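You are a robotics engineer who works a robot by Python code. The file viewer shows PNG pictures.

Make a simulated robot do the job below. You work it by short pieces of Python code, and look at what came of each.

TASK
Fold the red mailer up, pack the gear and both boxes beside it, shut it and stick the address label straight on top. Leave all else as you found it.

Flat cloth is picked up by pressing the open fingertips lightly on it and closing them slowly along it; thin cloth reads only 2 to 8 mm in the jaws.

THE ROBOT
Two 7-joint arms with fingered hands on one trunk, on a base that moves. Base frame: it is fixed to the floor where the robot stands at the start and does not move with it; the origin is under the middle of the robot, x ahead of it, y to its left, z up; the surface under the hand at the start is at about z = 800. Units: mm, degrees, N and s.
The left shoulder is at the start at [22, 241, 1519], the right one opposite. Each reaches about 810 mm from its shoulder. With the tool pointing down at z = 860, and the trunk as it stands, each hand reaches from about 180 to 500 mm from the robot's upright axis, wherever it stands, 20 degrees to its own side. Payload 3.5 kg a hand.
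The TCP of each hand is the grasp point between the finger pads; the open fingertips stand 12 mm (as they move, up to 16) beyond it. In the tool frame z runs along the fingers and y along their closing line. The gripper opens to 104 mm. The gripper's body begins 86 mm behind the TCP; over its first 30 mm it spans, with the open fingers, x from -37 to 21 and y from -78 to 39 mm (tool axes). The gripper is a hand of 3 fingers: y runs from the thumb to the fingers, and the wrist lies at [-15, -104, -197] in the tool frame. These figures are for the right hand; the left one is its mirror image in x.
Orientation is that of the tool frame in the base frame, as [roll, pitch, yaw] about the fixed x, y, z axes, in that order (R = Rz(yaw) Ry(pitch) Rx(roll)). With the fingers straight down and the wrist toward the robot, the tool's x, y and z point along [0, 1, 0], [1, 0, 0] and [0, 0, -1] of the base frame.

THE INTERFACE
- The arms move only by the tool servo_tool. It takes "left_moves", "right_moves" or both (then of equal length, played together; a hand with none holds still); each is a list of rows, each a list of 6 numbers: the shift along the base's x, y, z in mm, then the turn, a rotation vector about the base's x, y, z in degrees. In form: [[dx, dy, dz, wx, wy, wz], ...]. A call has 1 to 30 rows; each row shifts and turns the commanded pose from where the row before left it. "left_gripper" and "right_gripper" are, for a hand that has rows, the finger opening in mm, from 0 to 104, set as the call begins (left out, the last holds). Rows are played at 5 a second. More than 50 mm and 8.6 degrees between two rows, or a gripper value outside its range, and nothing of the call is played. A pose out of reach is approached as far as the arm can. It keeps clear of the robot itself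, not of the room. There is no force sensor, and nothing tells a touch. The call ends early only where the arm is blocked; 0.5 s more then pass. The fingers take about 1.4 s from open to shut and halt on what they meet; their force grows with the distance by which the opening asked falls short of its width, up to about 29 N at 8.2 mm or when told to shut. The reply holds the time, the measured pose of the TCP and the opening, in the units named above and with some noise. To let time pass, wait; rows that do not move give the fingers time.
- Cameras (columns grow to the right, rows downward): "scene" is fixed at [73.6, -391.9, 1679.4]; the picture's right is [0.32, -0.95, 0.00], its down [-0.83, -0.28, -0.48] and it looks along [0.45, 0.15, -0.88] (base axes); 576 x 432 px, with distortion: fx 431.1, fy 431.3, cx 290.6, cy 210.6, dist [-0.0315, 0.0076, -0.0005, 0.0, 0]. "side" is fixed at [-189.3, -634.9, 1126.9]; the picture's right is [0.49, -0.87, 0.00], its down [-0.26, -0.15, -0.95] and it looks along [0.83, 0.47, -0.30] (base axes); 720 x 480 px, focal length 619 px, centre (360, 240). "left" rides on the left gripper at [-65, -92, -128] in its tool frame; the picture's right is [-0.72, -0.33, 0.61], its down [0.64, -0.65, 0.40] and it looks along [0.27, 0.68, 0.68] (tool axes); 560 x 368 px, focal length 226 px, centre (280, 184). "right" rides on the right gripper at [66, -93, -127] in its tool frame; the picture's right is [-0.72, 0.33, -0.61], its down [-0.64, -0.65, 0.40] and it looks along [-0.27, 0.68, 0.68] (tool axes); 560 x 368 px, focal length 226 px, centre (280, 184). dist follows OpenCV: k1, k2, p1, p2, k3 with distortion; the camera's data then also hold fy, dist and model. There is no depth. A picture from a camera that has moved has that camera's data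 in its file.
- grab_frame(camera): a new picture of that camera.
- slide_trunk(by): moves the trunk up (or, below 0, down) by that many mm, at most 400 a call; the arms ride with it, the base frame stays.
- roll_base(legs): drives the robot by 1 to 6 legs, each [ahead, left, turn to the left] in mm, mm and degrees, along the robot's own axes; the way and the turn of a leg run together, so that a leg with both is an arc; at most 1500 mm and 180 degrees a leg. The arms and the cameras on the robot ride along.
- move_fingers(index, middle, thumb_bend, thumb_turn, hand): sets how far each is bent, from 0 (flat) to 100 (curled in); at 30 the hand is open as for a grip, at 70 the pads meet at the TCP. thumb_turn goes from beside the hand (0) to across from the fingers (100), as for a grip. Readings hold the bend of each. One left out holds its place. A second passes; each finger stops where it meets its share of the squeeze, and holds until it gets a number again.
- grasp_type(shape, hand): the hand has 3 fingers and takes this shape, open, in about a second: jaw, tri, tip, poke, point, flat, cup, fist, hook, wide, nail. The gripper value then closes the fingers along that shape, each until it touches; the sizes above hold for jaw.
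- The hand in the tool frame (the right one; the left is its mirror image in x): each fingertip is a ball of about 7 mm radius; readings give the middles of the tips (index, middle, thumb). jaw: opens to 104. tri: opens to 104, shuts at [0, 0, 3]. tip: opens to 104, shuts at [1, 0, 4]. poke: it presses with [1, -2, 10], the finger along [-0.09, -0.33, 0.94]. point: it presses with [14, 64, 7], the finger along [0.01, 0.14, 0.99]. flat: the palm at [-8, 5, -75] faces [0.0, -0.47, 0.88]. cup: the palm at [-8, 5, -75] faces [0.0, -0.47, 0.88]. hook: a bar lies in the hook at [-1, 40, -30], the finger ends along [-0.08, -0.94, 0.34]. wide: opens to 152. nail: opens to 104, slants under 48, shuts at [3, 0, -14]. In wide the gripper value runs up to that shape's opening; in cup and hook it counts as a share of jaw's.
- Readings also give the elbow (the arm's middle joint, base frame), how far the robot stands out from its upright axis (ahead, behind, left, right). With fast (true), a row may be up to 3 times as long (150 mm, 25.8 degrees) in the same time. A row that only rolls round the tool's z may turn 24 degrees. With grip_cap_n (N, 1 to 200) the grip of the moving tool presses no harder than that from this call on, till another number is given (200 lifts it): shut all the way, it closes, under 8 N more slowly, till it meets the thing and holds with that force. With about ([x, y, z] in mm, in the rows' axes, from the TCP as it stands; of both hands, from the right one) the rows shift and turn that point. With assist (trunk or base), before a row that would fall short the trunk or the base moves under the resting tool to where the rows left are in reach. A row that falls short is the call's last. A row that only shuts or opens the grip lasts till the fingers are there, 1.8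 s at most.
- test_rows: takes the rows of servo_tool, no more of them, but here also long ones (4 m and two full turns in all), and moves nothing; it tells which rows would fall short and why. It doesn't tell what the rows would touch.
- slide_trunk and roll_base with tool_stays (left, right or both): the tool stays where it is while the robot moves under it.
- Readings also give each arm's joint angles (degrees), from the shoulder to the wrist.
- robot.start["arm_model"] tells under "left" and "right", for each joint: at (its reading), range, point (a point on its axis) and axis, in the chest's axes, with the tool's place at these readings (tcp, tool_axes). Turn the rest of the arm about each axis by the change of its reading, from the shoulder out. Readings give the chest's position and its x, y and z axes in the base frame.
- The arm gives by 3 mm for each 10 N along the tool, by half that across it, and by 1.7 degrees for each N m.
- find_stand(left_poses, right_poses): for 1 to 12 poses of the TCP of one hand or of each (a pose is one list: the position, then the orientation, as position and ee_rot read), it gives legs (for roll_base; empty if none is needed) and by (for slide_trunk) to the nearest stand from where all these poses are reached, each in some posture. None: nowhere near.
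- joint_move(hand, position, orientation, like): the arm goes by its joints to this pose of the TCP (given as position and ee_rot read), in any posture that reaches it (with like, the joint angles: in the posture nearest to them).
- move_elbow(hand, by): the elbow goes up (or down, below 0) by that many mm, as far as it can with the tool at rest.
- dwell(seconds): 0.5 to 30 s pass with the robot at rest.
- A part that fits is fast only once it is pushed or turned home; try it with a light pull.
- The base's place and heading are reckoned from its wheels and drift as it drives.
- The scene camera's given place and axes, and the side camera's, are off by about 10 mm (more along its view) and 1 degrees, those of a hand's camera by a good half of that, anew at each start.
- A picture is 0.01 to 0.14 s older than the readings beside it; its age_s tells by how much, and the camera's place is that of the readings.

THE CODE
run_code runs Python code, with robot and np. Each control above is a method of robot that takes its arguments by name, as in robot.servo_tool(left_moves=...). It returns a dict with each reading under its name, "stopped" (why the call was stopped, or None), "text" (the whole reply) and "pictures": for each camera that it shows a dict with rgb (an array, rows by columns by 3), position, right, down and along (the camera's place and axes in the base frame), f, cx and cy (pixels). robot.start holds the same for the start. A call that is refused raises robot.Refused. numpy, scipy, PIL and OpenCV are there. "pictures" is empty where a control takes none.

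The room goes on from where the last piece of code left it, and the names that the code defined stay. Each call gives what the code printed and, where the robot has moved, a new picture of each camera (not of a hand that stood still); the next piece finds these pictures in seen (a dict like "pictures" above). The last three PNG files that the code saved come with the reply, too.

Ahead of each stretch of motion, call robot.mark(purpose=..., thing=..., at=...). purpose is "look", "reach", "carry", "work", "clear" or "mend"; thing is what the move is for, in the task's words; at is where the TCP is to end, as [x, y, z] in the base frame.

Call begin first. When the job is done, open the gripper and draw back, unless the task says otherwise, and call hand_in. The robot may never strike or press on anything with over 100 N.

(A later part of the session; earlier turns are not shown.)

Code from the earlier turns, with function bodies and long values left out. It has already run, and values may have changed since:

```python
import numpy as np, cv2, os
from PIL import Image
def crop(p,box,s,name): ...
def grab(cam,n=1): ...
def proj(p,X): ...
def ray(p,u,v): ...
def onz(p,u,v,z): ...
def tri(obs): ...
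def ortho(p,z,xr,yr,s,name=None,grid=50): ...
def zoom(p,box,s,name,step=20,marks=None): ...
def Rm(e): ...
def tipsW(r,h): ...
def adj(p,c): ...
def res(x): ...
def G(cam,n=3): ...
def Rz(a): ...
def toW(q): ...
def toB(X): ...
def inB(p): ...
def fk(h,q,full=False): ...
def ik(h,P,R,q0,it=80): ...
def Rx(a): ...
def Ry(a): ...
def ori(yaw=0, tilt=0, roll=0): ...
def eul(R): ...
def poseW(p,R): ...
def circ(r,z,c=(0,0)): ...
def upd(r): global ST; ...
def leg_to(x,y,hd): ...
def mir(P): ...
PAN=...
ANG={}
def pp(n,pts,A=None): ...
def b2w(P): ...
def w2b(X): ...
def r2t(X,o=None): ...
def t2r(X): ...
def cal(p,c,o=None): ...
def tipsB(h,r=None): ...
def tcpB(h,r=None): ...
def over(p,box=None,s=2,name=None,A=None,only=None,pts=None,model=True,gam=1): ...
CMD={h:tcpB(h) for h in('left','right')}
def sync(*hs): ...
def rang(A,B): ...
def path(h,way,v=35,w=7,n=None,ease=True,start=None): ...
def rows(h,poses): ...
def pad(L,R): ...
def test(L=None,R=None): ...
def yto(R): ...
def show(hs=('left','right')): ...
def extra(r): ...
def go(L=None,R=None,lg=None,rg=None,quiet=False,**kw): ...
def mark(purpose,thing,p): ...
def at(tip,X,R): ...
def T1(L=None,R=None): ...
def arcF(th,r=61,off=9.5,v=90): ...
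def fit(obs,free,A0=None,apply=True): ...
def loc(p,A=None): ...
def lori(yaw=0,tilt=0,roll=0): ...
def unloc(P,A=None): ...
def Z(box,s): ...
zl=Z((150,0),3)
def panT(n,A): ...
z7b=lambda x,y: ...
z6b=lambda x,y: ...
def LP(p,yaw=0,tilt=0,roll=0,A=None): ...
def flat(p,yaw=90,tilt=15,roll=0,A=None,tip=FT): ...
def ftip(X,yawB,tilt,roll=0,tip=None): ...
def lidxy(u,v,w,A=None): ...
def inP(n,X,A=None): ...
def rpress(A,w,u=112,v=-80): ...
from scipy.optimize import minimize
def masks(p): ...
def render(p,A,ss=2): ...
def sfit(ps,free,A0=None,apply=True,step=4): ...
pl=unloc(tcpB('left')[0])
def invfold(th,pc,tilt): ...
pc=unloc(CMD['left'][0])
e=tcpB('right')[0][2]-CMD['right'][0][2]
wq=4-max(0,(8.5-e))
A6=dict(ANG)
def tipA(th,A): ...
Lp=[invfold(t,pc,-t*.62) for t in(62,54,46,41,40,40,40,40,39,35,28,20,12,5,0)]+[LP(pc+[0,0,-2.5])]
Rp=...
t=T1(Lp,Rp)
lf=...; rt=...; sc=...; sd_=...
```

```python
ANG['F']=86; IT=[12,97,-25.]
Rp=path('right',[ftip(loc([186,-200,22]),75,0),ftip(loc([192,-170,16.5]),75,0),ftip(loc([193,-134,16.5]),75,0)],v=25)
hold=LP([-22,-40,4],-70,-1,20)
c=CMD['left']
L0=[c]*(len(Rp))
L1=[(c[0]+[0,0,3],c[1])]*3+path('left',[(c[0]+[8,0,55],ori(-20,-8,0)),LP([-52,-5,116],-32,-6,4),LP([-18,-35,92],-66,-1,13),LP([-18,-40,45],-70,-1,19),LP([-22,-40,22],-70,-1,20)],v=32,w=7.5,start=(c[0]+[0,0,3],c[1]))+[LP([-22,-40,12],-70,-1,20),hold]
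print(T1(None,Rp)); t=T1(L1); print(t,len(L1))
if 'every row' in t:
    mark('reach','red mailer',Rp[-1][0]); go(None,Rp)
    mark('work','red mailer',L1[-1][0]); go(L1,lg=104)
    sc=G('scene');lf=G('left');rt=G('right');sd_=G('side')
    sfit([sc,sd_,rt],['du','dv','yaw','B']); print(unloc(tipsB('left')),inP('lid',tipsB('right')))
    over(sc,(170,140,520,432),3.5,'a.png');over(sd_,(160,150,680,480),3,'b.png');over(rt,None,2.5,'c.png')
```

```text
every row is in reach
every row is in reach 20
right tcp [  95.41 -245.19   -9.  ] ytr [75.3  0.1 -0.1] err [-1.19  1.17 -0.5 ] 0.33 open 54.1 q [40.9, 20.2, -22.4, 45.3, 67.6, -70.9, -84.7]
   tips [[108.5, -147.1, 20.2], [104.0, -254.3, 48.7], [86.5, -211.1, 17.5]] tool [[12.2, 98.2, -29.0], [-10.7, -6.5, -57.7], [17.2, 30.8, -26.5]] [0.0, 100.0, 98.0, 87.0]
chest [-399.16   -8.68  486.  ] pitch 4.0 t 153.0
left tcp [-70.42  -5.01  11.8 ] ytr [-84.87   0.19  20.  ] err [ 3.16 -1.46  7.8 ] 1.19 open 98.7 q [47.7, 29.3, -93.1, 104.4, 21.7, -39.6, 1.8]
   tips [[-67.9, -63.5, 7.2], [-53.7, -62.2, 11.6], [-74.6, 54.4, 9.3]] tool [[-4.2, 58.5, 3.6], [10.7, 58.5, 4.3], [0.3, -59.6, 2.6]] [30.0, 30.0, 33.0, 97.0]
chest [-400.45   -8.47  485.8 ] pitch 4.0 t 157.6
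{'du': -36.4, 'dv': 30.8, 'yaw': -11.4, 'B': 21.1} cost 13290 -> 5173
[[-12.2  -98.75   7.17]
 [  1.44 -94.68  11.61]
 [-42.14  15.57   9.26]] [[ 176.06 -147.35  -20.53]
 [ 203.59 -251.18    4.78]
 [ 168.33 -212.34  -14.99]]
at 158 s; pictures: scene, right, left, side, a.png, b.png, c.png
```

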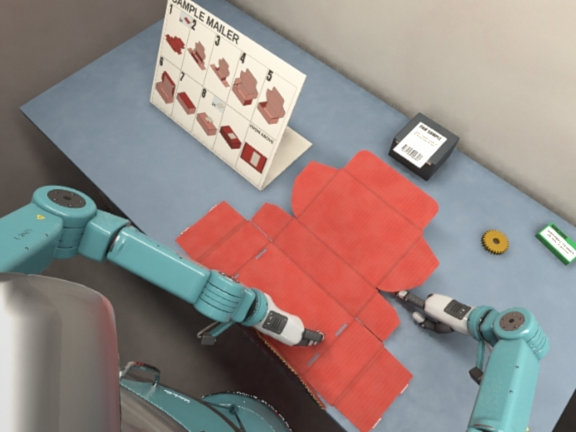

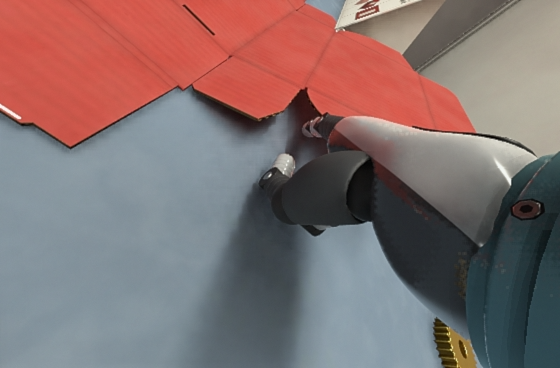

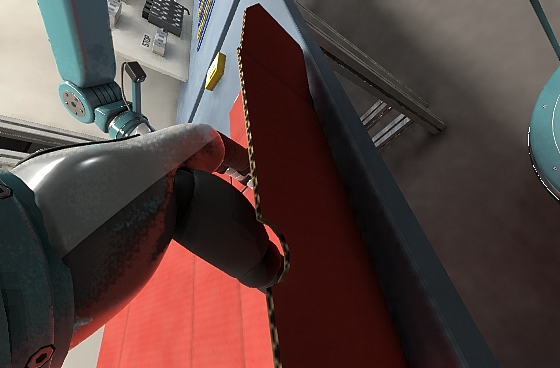

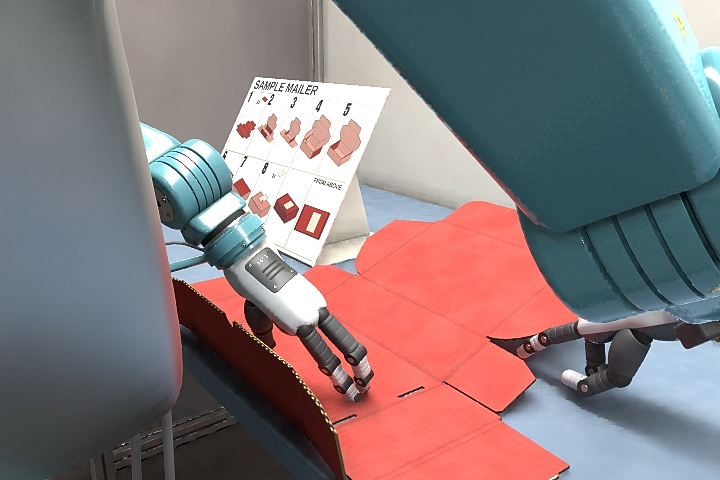

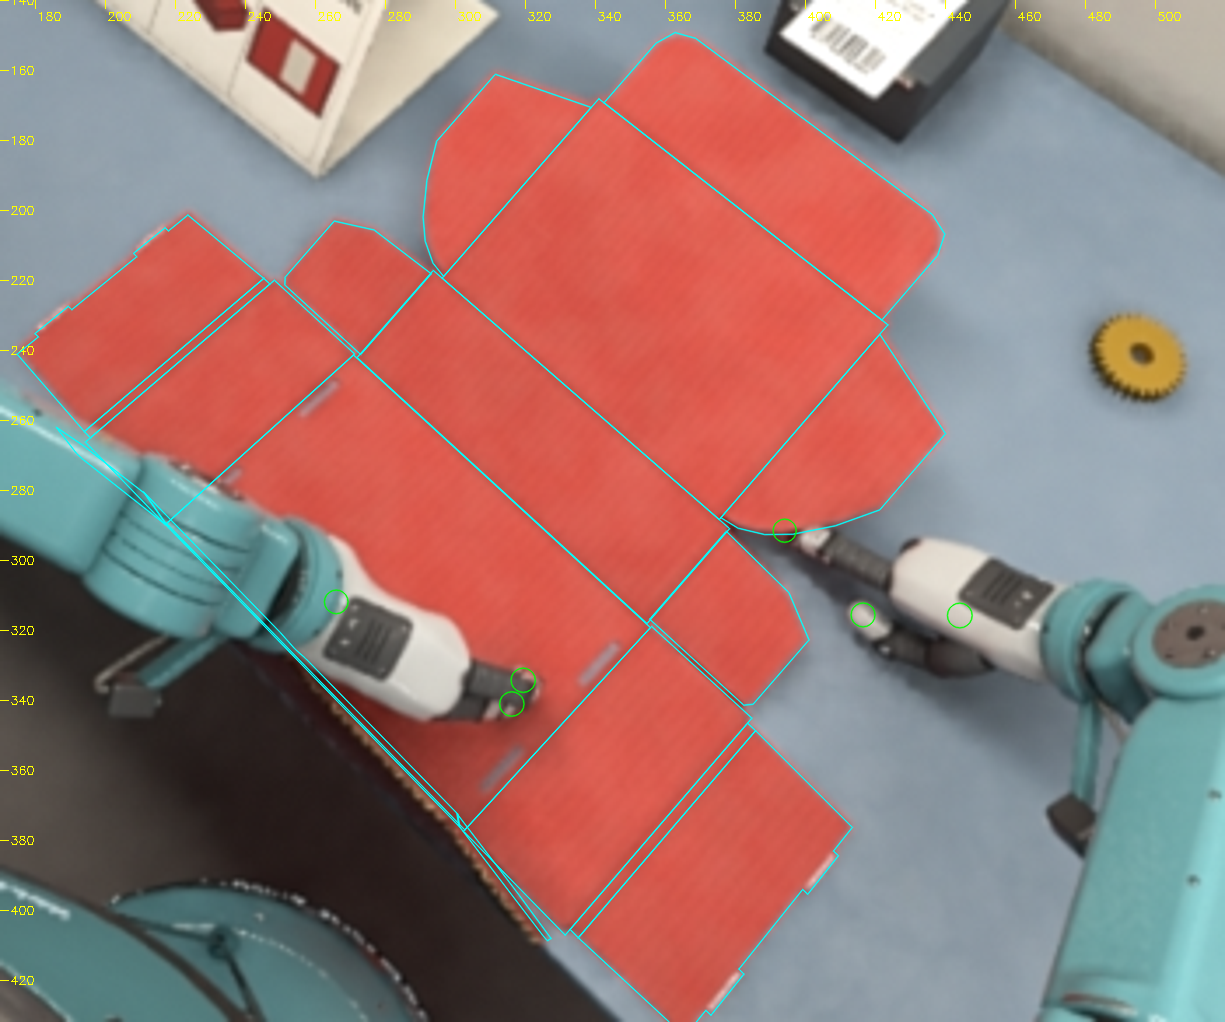

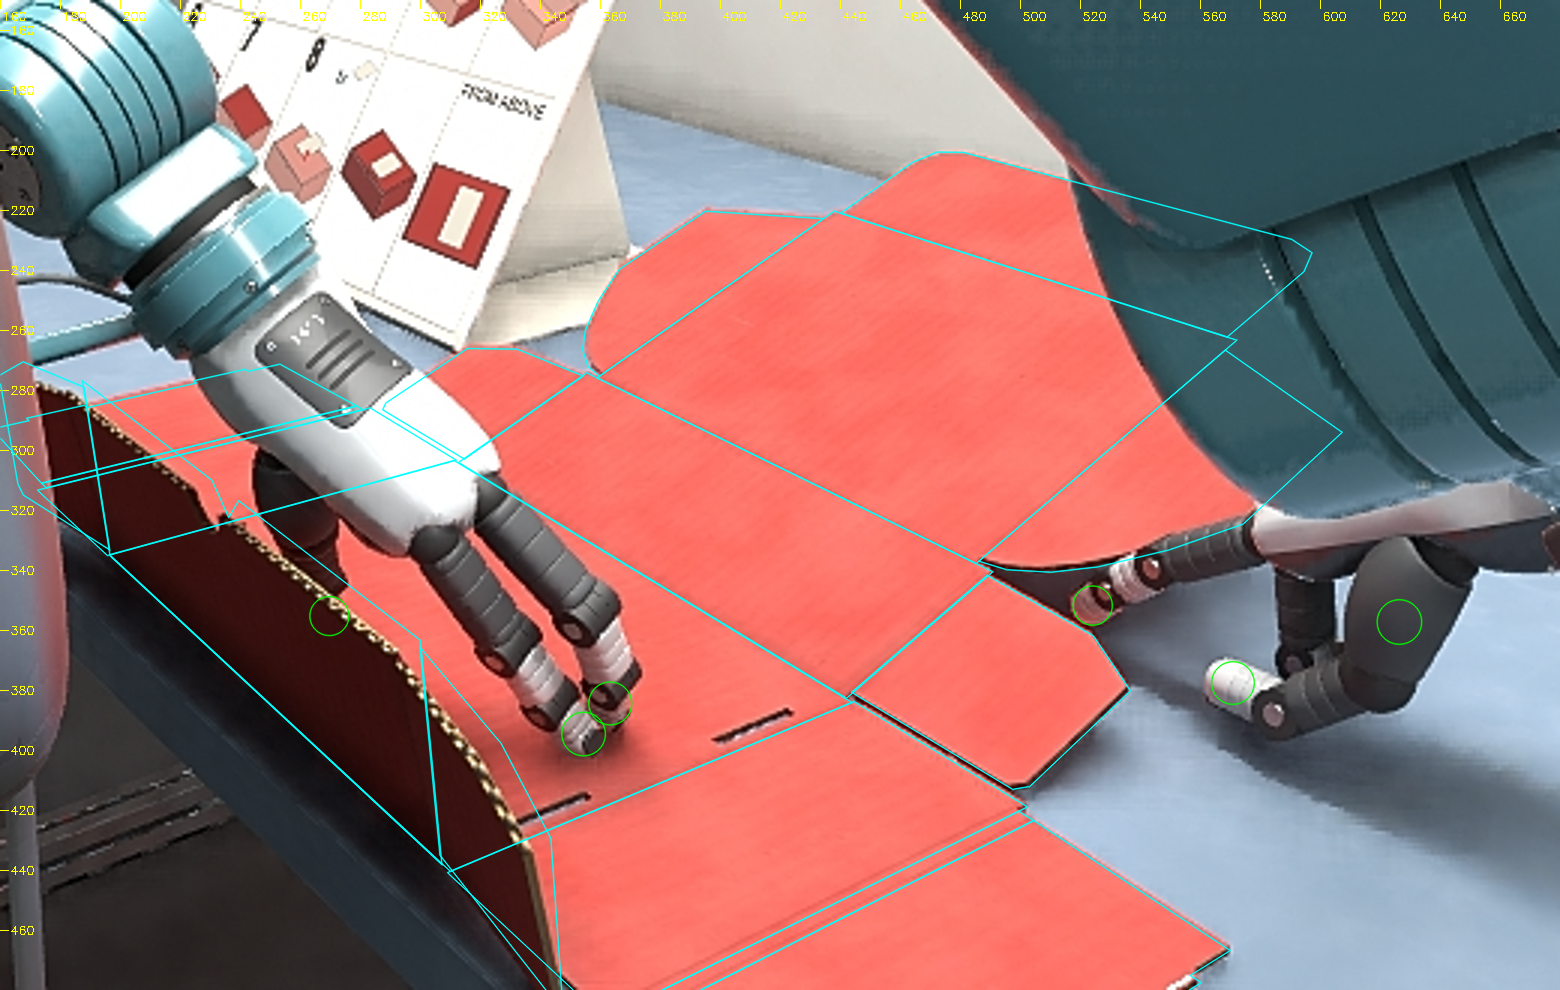

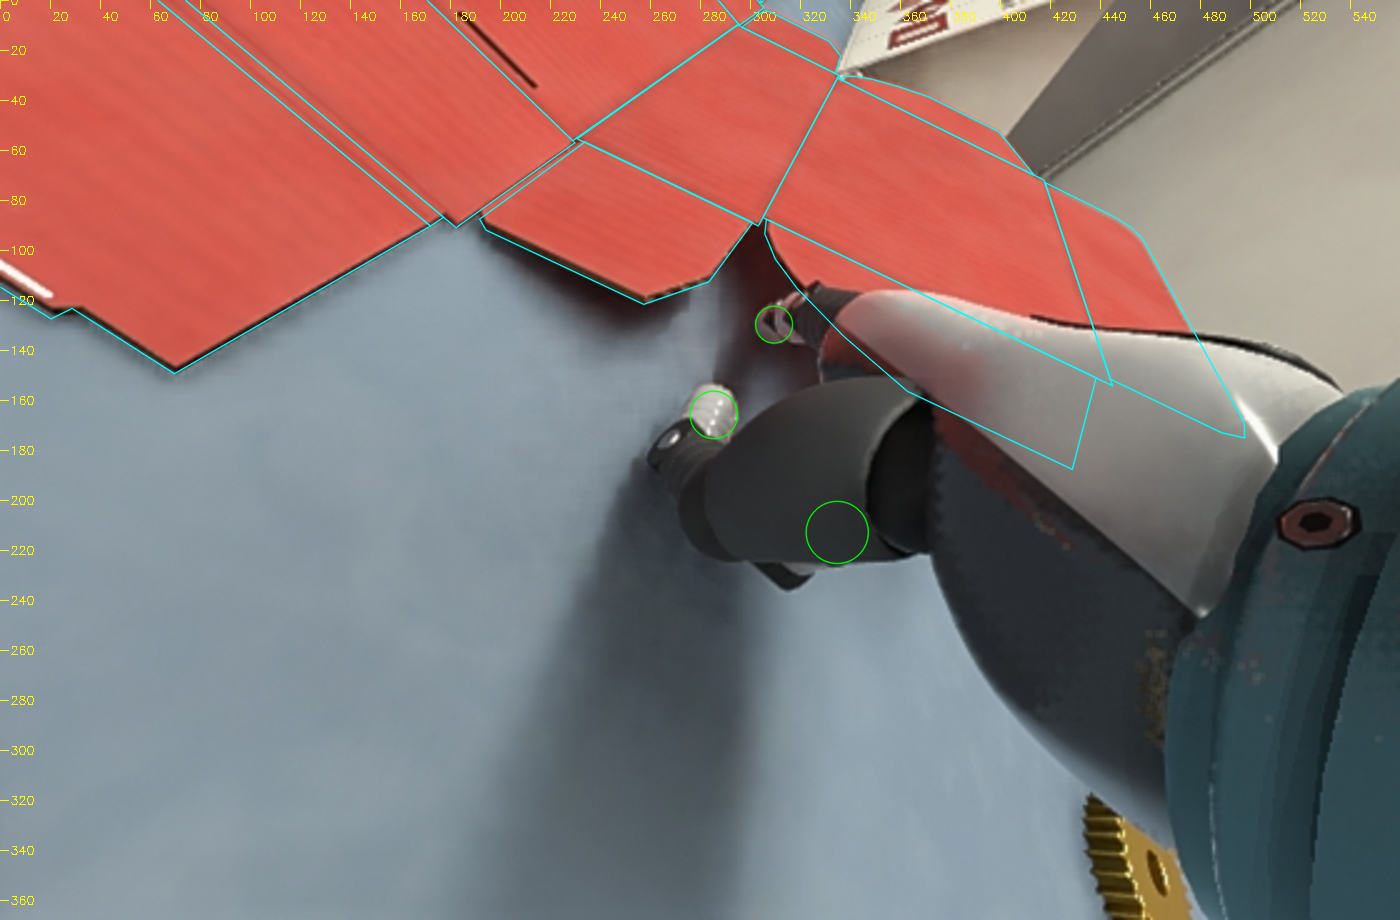

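```python
print(ANG)
print(PAN)
show()
```

```text
{'du': -36.36247850511265, 'dv': 30.83783774089745, 'yaw': -11.426114614645824, 'F': 86, 'eFR': -7, 'eFL': -7, 'hz': 1, 'B': 21.08468381849068}
{'base': (None, None, None, [(-80, -126.5), (80, -126.5), (80, 126.5), (-80, 126.5)]), 'F': ('base', (-80, 0), (0, 1, 0), [(-80, -123.5), (-155, -123.5), (-155, -10), (-145, 0), (-155, 10), (-155, 123.5), (-80, 123.5)]), 'B': ('base', (80, 0), (0, -1, 0), [(80, -123.5), (155, -123.5), (155, 123.5), (80, 123.5)]), 'lid': ('B', (155, 0), (0, -1, 0), [(155, -115.5), (309.5, -115.5), (309.5, 115.5), (155, 115.5)]), 'tuck': ('lid', (309.5, 0), (0, -1, 0), [(309.5, -111), (361, -111), (374, -106), (379, -93), (379, 93), (374, 106), (361, 111), (309.5, 111)]), 'eFL': ('F', (0, 123), (1, 0, 0), [(-83, 123), (-83, 195), (-87, 198.5), (-136.5, 198.5), (-149.5, 173), (-152.5, 123)]), 'eBL': ('B', (0, 123), (1, 0, 0), [(83, 123), (83, 195), (87, 198.5), (136.5, 198.5), (149.5, 173), (152.5, 123)]), 'dL': ('lid', (0, 115.5), (1, 0, 0), [(156.5, 115.5), (158.5, 127), (166, 141), (177, 153), (197, 168), (221, 181), (280, 181), (302, 115.5)]), 'oL': ('base', (0, 126.5), (1, 0, 0), [(-81, 126.5), (-81, 203), (81, 203), (81, 126.5)]), 'sL': ('oL', (0, 203), (1, 0, 0), [(-77, 203), (-77, 209), (77, 209), (77, 203)]), 'iL': ('sL', (0, 209), (1, 0, 0), [(-77, 209), (-73.5, 281.5), (-56, 281.5), (-56, 285), (-28, 285), (-28, 281.5), (28, 281.5), (28, 285), (56, 285), (56, 281.5), (73.5, 281.5), (77, 209)]), 'eFR': ('F', (0, -123), (-1, 0, 0), [(-83, -123), (-83, -195), (-87, -198.5), (-136.5, -198.5), (-149.5, -173), (-152.5, -123)]), 'eBR': ('B', (0, -123), (-1, 0, 0), [(83, -123), (83, -195), (87, -198.5), (136.5, -198.5), (149.5, -173), (152.5, -123)]), 'dR': ('lid', (0, -115.5), (-1, 0, 0), [(156.5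, -115.5), (158.5, -127), (166, -141), (177, -153), (197, -168), (221, -181), (280, -181), (302, -115.5)]), 'oR': ('base', (0, -126.5), (-1, 0, 0), [(-81, -126.5), (-81, -203), (81, -203), (81, -126.5)]), 'sR': ('oR', (0, -203), (-1, 0, 0), [(-77, -203), (-77, -209), (77, -209), (77, -203)]), 'iR': ('sR', (0, -209), (-1, 0, 0), [(-77, -209), (-73.5, -281.5), (-56, -281.5), (-56, -285), (-28, -285), (-28, -281.5), (28, -281.5), (28, -285), (56, -285), (56, -281.5), (73.5, -281.5), (77, -209)])}
left tcp [-70.42  -5.01  11.8 ] ytr [-84.87   0.19  20.  ] err [ 3.16 -1.46  7.8 ] 1.19 open 98.7 q [47.7, 29.3, -93.1, 104.4, 21.7, -39.6, 1.8]
   tips [[-67.9, -63.5, 7.2], [-53.7, -62.2, 11.6], [-74.6, 54.4, 9.3]] tool [[-4.2, 58.5, 3.6], [10.7, 58.5, 4.3], [0.3, -59.6, 2.6]] [30.0, 30.0, 33.0, 97.0]
right tcp [  95.3 -244.7   -8.7] ytr [75.4  0.1 -0. ] err [-1.31  1.65 -0.2 ] 0.41 open 50.9 q [40.8, 20.3, -22.4, 45.6, 67.6, -70.9, -84.5]
   tips [[108.3, -148.7, 15.5], [104.0, -253.8, 49.0], [86.4, -210.6, 17.9]] tool [[11.6, 96.2, -24.0], [-10.7, -6.5, -57.7], [17.2, 30.8, -26.5]] [0.0, 100.0, 98.0, 87.0]
chest [-400.45   -8.47  485.8 ] pitch 4.0 t 157.6
at 158 s; pictures: none, as the robot has not moved
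```

```python
ps=G('scene'); pd=G('side'); pl=G('left'); pr=G('right')
over(ps,None,2,'a.png'); over(pd,None,1.6,'b.png')
Image.fromarray(np.vstack([over(pl,None,1.7),over(pr,None,1.7)])).save('c.png')
```

```text
at 158 s; pictures: a.png, b.png, c.png
```

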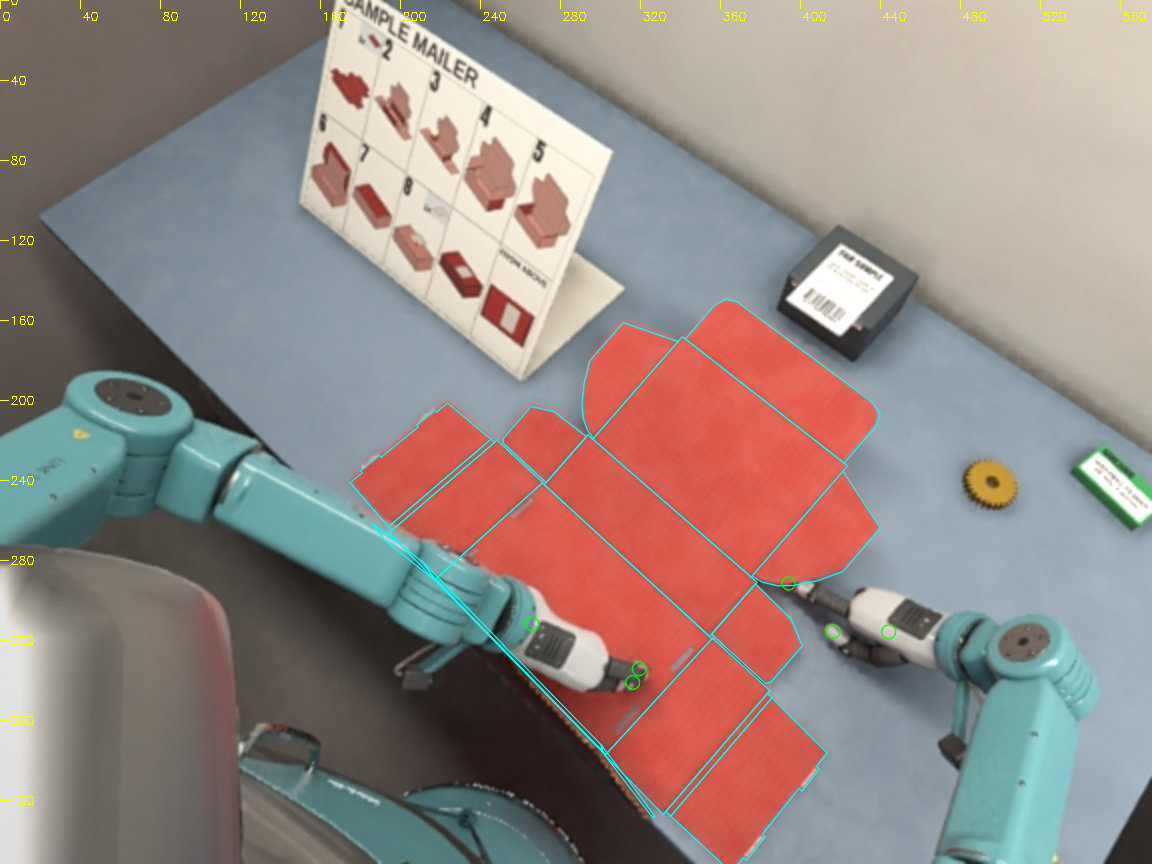

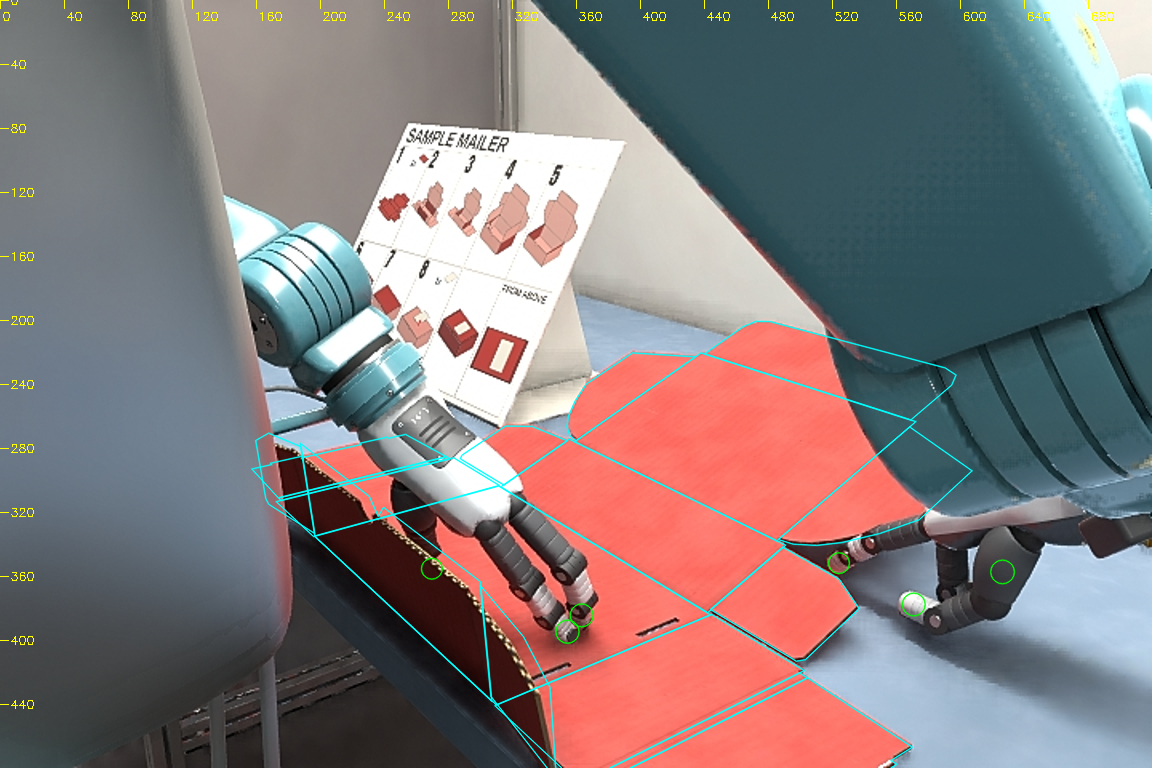

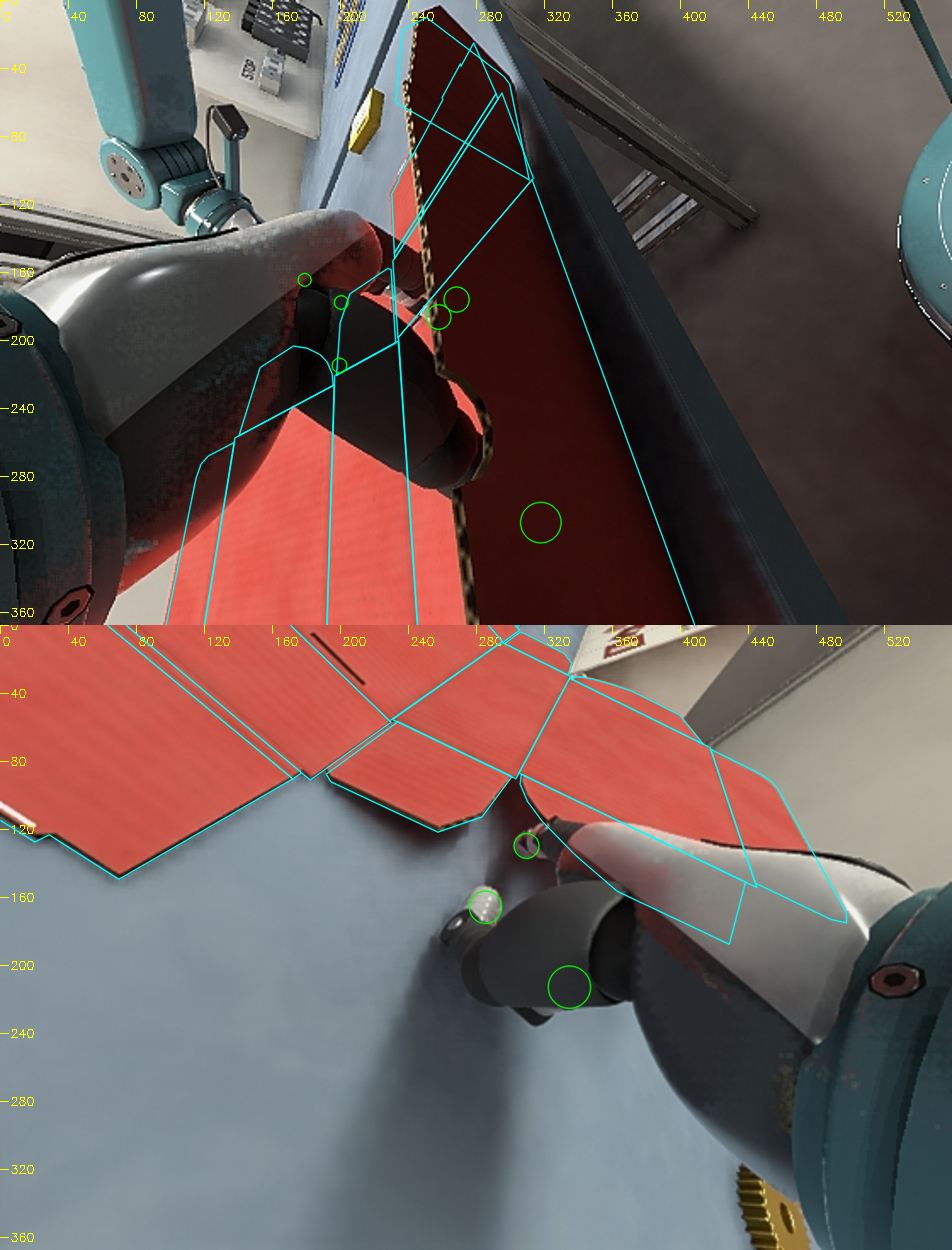

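```python
def arcB(th,r=82,off=8,v=-100):
    a=np.radians(th); return np.array([80+r*np.cos(a)+off*np.sin(a),v,1+r*np.sin(a)-off*np.cos(a)])
def RB(X,yl,t,roll=0): return ftip(loc(X),yl+ANG['yaw'],t,roll)
print(unloc(tipsB('right')[0]), unloc(CMD['right'][0]+CMD['right'][1]@np.array(IT)))
W1=[RB([192,-135,19],88,1),RB([196,-108,24],92,5),RB(arcB(30,115,9,-103),98,12),RB(arcB(48,98,8,-100),103,12),RB(arcB(70,86,8,-100),104,6),RB(arcB(95,82,8,-100),104,0)]
P1=path('right',W1,v=16,w=4)
print(len(P1),T1(R=P1))
for p,R in P1:
    kn=p+R@np.array([17,30,-12]); print(unloc(p+R@np.array(IT)).round(0),'knuckle',unloc(kn).round(0),'cam',(p+R@np.array([66,-93,-127])).round(0))
W2=[RB(arcB(th,82,8,-100),y,t) for th,y,t in[(110,104,-3),(128,104,-6),(145,104,-8)]]
P2=path('right',W2,v=14,w=4,start=P1[-1]); print(len(P2),T1(R=(P1[::2]+[P1[-1]]+P2)))
print([j['range'] for j in robot.start['arm_model']['right']['joints']] if 'joints' in robot.start['arm_model']['right'] else robot.start['arm_model']['right'])
```

```text
[ 177.38 -147.35   15.47] [ 179.32 -147.8    16.5 ]
15 right hand would fall short: row 4, 5, 6, 7 (row 4: the arm is stretched; short by 13.0 mm and 2.0 degrees; another posture of the arm reaches the last pose; with assist the robot looks for a place from which the rows are in reach)
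[ 186. -142.   18.] knuckle [ 178. -209.    4.] cam [  18. -317.  118.]
[ 192. -135.   19.] knuckle [ 184. -202.    5.] cam [  28. -314.  118.]
[ 195. -125.   21.] knuckle [ 190. -191.    5.] cam [  38. -309.  115.]
[ 197. -112.   23.] knuckle [ 193. -178.    5.] cam [  46. -302.  111.]
[ 193. -106.   27.] knuckle [ 192. -171.    7.] cam [  50. -302.  108.]
[ 189. -104.   39.] knuckle [ 190. -168.   15.] cam [  54. -306.  109.]
[ 184. -103.   51.] knuckle [ 188. -166.   25.] cam [  58. -310.  112.]
[ 169. -100.   60.] knuckle [ 176. -163.   34.] cam [  53. -307.  120.]
[ 150. -100.   69.] knuckle [ 160. -162.   43.] cam [  43. -305.  130.]
[ 137. -100.   74.] knuckle [ 147. -163.   50.] cam [  31. -300.  143.]
[ 124. -100.   78.] knuckle [ 134. -164.   56.] cam [  20. -295.  155.]
[ 111. -100.   80.] knuckle [ 122. -165.   61.] cam [   8. -290.  165.]
[ 100. -100.   82.] knuckle [ 111. -165.   65.] cam [  -3. -284.  173.]
[  90. -100.   83.] knuckle [ 101. -166.   68.] cam [ -13. -280.  180.]
[  81. -100.   83.] knuckle [  92. -166.   70.] cam [ -22. -275.  185.]
7 right hand would fall short: row 3, 4 (row 3: the arm is stretched; short by 19.0 mm and 5.0 degrees; another posture of the arm reaches the last pose; with assist the robot looks for a place from which the rows are in reach)
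{'at': [-12.0, 33.44, 12.46, 91.63, 42.33, -49.73, -12.39], 'range': [[-66.0, 170.0], [-23.0, 147.0], [-147.0, 147.0], [2.0, 144.0], [-164.0, 164.0], [-115.0, 115.0], [-172.0, 172.0]], 'point': [[20.0, -173.5, 0.0], [20.0, -240.5, 0.0], [4.3, -290.4, -73.8], [-4.2, -411.9, -248.7], [79.3, -442.5, -277.8], [265.7, -473.7, -289.8], [299.0, -473.7, -333.6]], 'axis': [[0.0, -1.0, 0.0], [-0.9781, 0.0, 0.2079], [-0.1735, -0.5511, -0.8162], [-0.0992, -0.8148, 0.5713], [0.9844, -0.1644, -0.0634], [-0.1714, -0.9768, -0.1287], [0.6051, -0.0013, -0.7961]], 'slides': [False, False, False, False, False, False, False], 'tcp': [370.9, -458.8, -486.7], 'tool_axes': [[0.0005, 1.0, -0.0012], [1.0, -0.0005, 0.0041], [0.0041, -0.0012, -1.0]]}
at 158 s; pictures: scene, side
```

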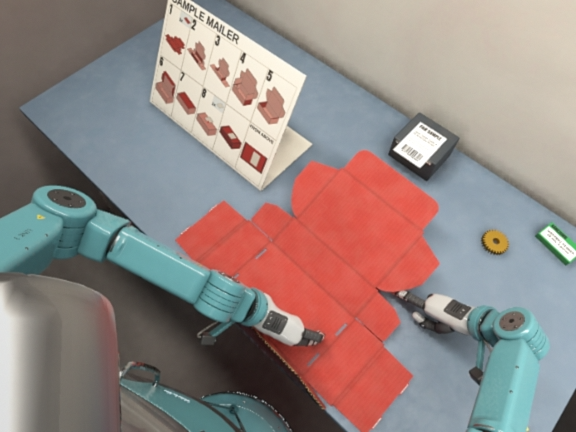

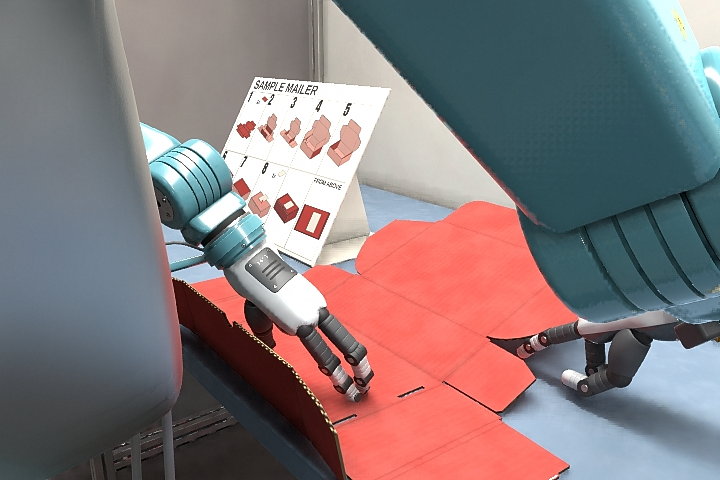

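```python
for (r1,y1,t1,y2,t2) in [(190,86,1,90,5),(186,86,0,90,3),(186,84,2,88,6),(182,86,0,92,2)]:
    W1=[RB([r1-2,-135,18],86,0),RB([r1,-112,22],y1,t1),RB(arcB(32,r1-84,9,-106),y2,t2),RB(arcB(50,92,8,-102),y2+8,t2),RB(arcB(70,84,8,-100),104,3),RB(arcB(95,82,8,-100),104,0)]
    P1=path('right',W1,v=16,w=4)
    print(r1,y1,t1,y2,t2,len(P1),T1(R=P1))
```

```text
190 86 1 90 5 12 every row is in reach
186 86 0 90 3 12 every row is in reach
186 84 2 88 6 13 every row is in reach
182 86 0 92 2 12 every row is in reach
at 158 s; pictures: scene, side
```

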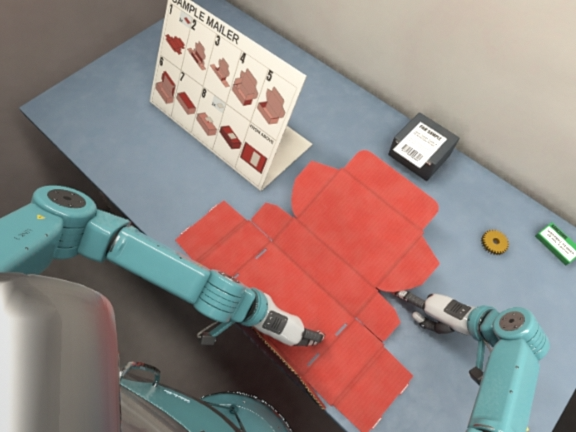

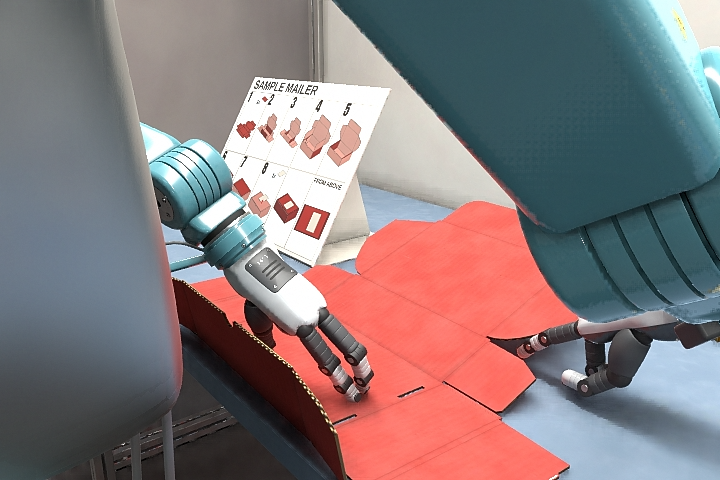

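```python
W1=[RB([186,-135,18],86,0),RB([188,-112,22],86,1),RB(arcB(32,105,9,-105),90,5),RB(arcB(50,94,8,-100),98,5),RB(arcB(75,85,8,-98),104,3)]
P1=path('right',W1,v=13,w=4)
t=T1(R=P1); print(len(P1),t)
if 'every row' in t:
    mark('work','red mailer: fold the back wall up',P1[-1][0])
    go(R=P1); show(['left'])
    ANG['B']=75; ANG['F']=78
    ps=G('scene'); pd=G('side'); pr=G('right')
    over(ps,None,2,'a.png'); over(pd,None,1.6,'b.png'); over(pr,None,1.7,'c.png')
```

```text
12 every row is in reach
right tcp [  67.67 -181.65   53.2 ] ytr [92.21  3.1  -0.1 ] err [-0.39  0.23  2.21] 0.4 open 57.6 q [39.5, 20.1, -25.2, 63.0, 69.7, -84.3, -82.1]
   tips [[52.7, -81.4, 91.7], [78.6, -190.8, 110.5], [49.3, -153.0, 81.3]] tool [[11.0, 102.7, -33.0], [-10.7, -6.5, -57.7], [17.2, 30.8, -26.5]] [0.0, 100.0, 98.0, 87.0]
chest [-400.28   -8.74  485.7 ] pitch 4.0 t 160.6
left tcp [-70.7  -6.   11.7] ytr [-84.74   0.38  19.9 ] err [ 2.88 -2.45  7.7 ] 1.39 open 91.9 q [47.6, 29.2, -92.9, 104.5, 21.5, -39.7, 2.1]
   tips [[-69.6, -65.2, 7.4], [-53.9, -63.2, 11.7], [-75.8, 49.7, 8.9]] tool [[-5.7, 59.0, 2.9], [10.7, 58.5, 4.3], [-0.8, -56.0, 2.3]] [31.0, 30.0, 38.0, 97.0]
chest [-400.28   -8.74  485.7 ] pitch 4.0 t 160.6
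at 164 s; pictures: scene, right, left, side, a.png, b.png, c.png
```

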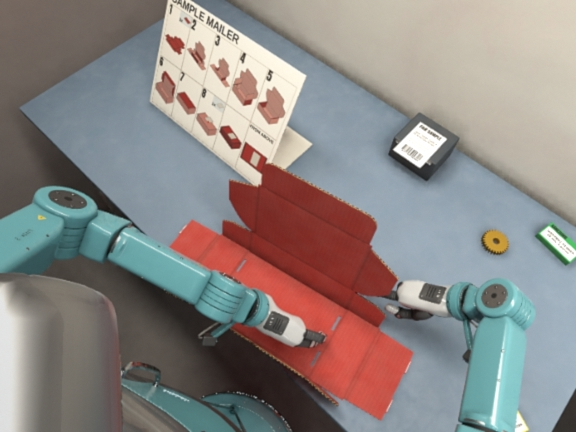

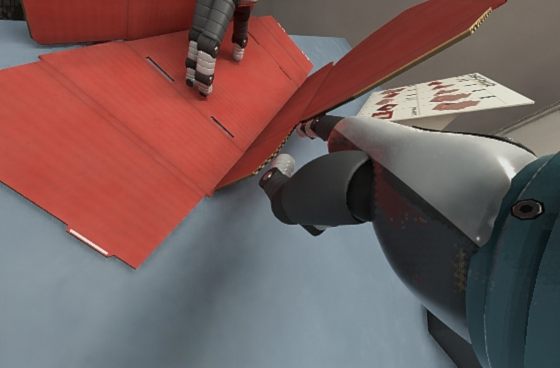

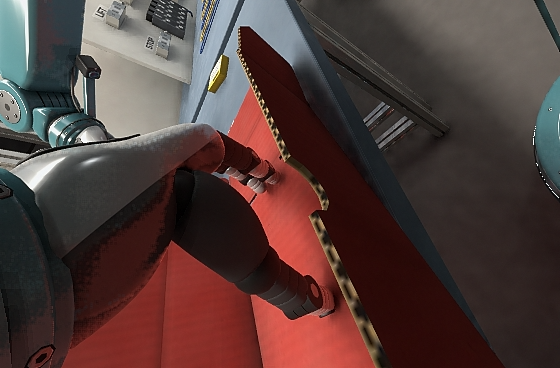

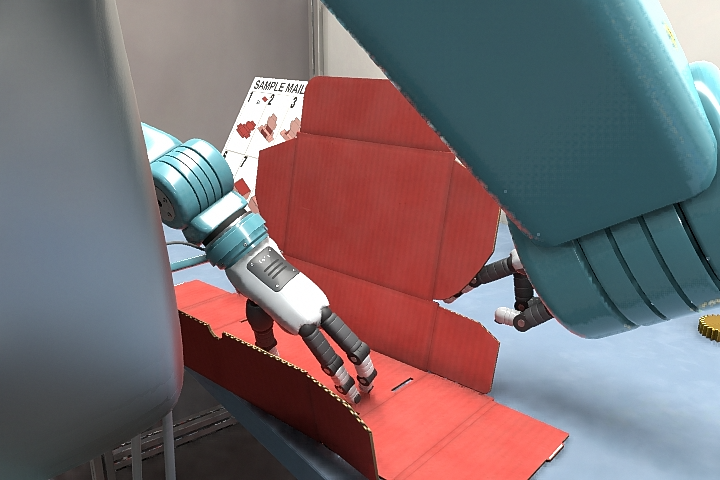

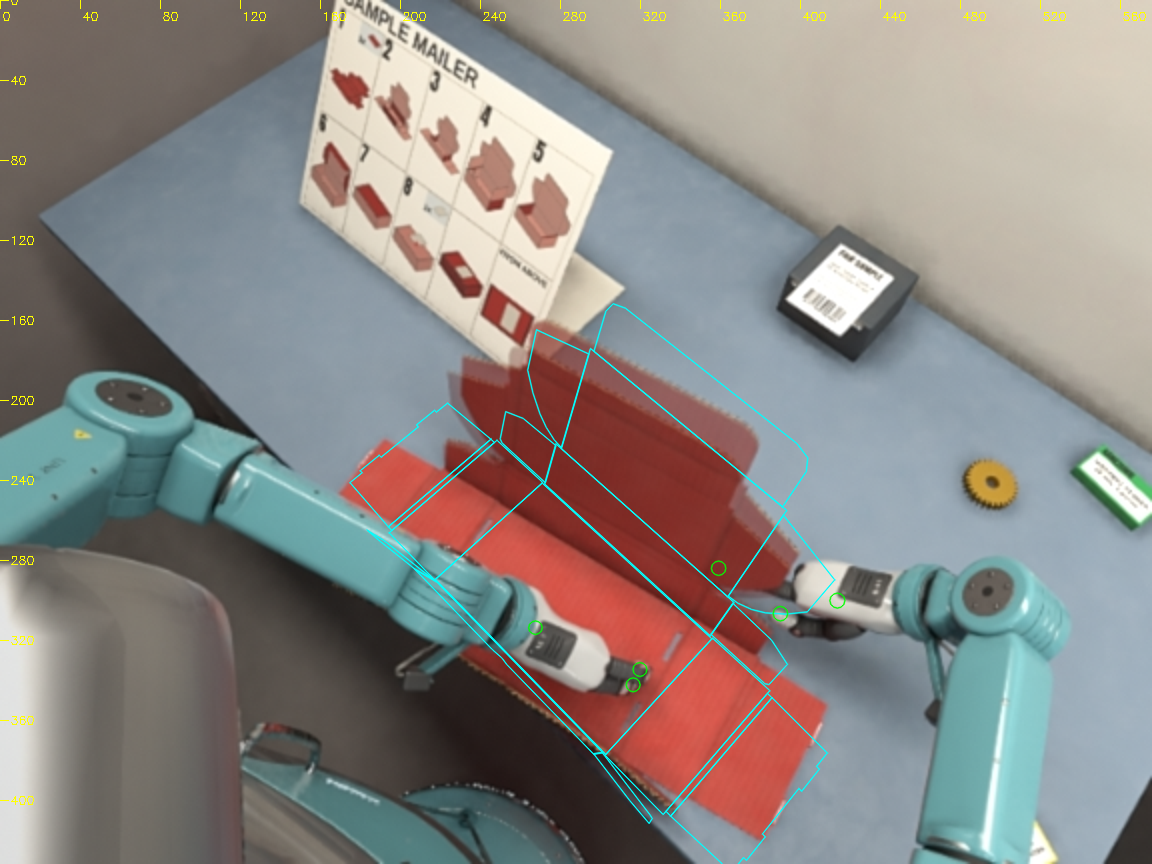

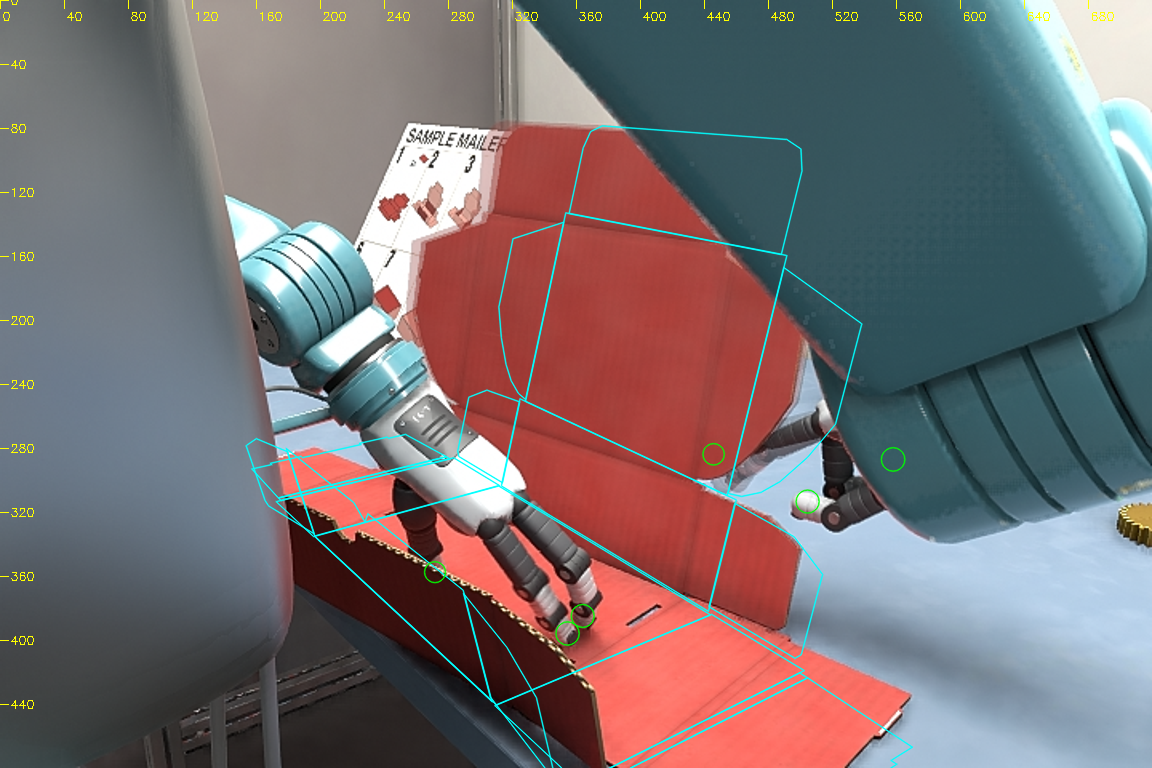

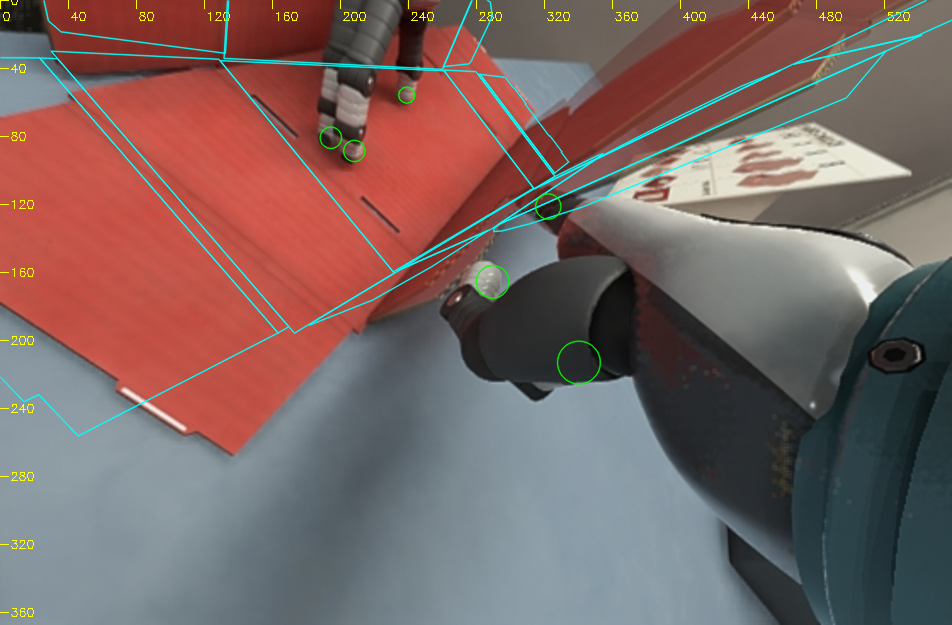

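```python
r=robot.grab_frame(camera='scene'); print([k for k in r if k!='pictures'])
try: upd(r); show()
except Exception as e: print(e)
ps=G('scene'); pd=G('side'); pr=G('right'); pl=G('left')
ANG.update(du=-55,dv=25,yaw=1,B=78,F=82)
sfit([ps,pd,pr],['du','dv','yaw','B','F'])
over(ps,None,2,'a.png'); over(pd,None,1.6,'b.png')
Image.fromarray(np.vstack([over(pl,None,1.7),over(pr,None,1.7)])).save('c.png')
```

```text
['stopped', 'text', 'taken']
left tcp [-70.7  -6.   11.7] ytr [-84.74   0.38  19.9 ] err [ 2.88 -2.45  7.7 ] 1.39 open 91.9 q [47.6, 29.2, -92.9, 104.5, 21.5, -39.7, 2.1]
   tips [[-69.6, -65.2, 7.4], [-53.9, -63.2, 11.7], [-75.8, 49.7, 8.9]] tool [[-5.7, 59.0, 2.9], [10.7, 58.5, 4.3], [-0.8, -56.0, 2.3]] [31.0, 30.0, 38.0, 97.0]
right tcp [  67.67 -181.65   53.2 ] ytr [92.21  3.1  -0.1 ] err [-0.39  0.23  2.21] 0.4 open 57.6 q [39.5, 20.1, -25.2, 63.0, 69.7, -84.3, -82.1]
   tips [[52.7, -81.4, 91.7], [78.6, -190.8, 110.5], [49.3, -153.0, 81.3]] tool [[11.0, 102.7, -33.0], [-10.7, -6.5, -57.7], [17.2, 30.8, -26.5]] [0.0, 100.0, 98.0, 87.0]
chest [-400.28   -8.74  485.7 ] pitch 4.0 t 160.6
{'du': -56.1, 'dv': 41.1, 'yaw': 0.6, 'B': 79.9, 'F': 73.4} cost 17582 -> 8251
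at 169 s; pictures: a.png, b.png, c.png
```

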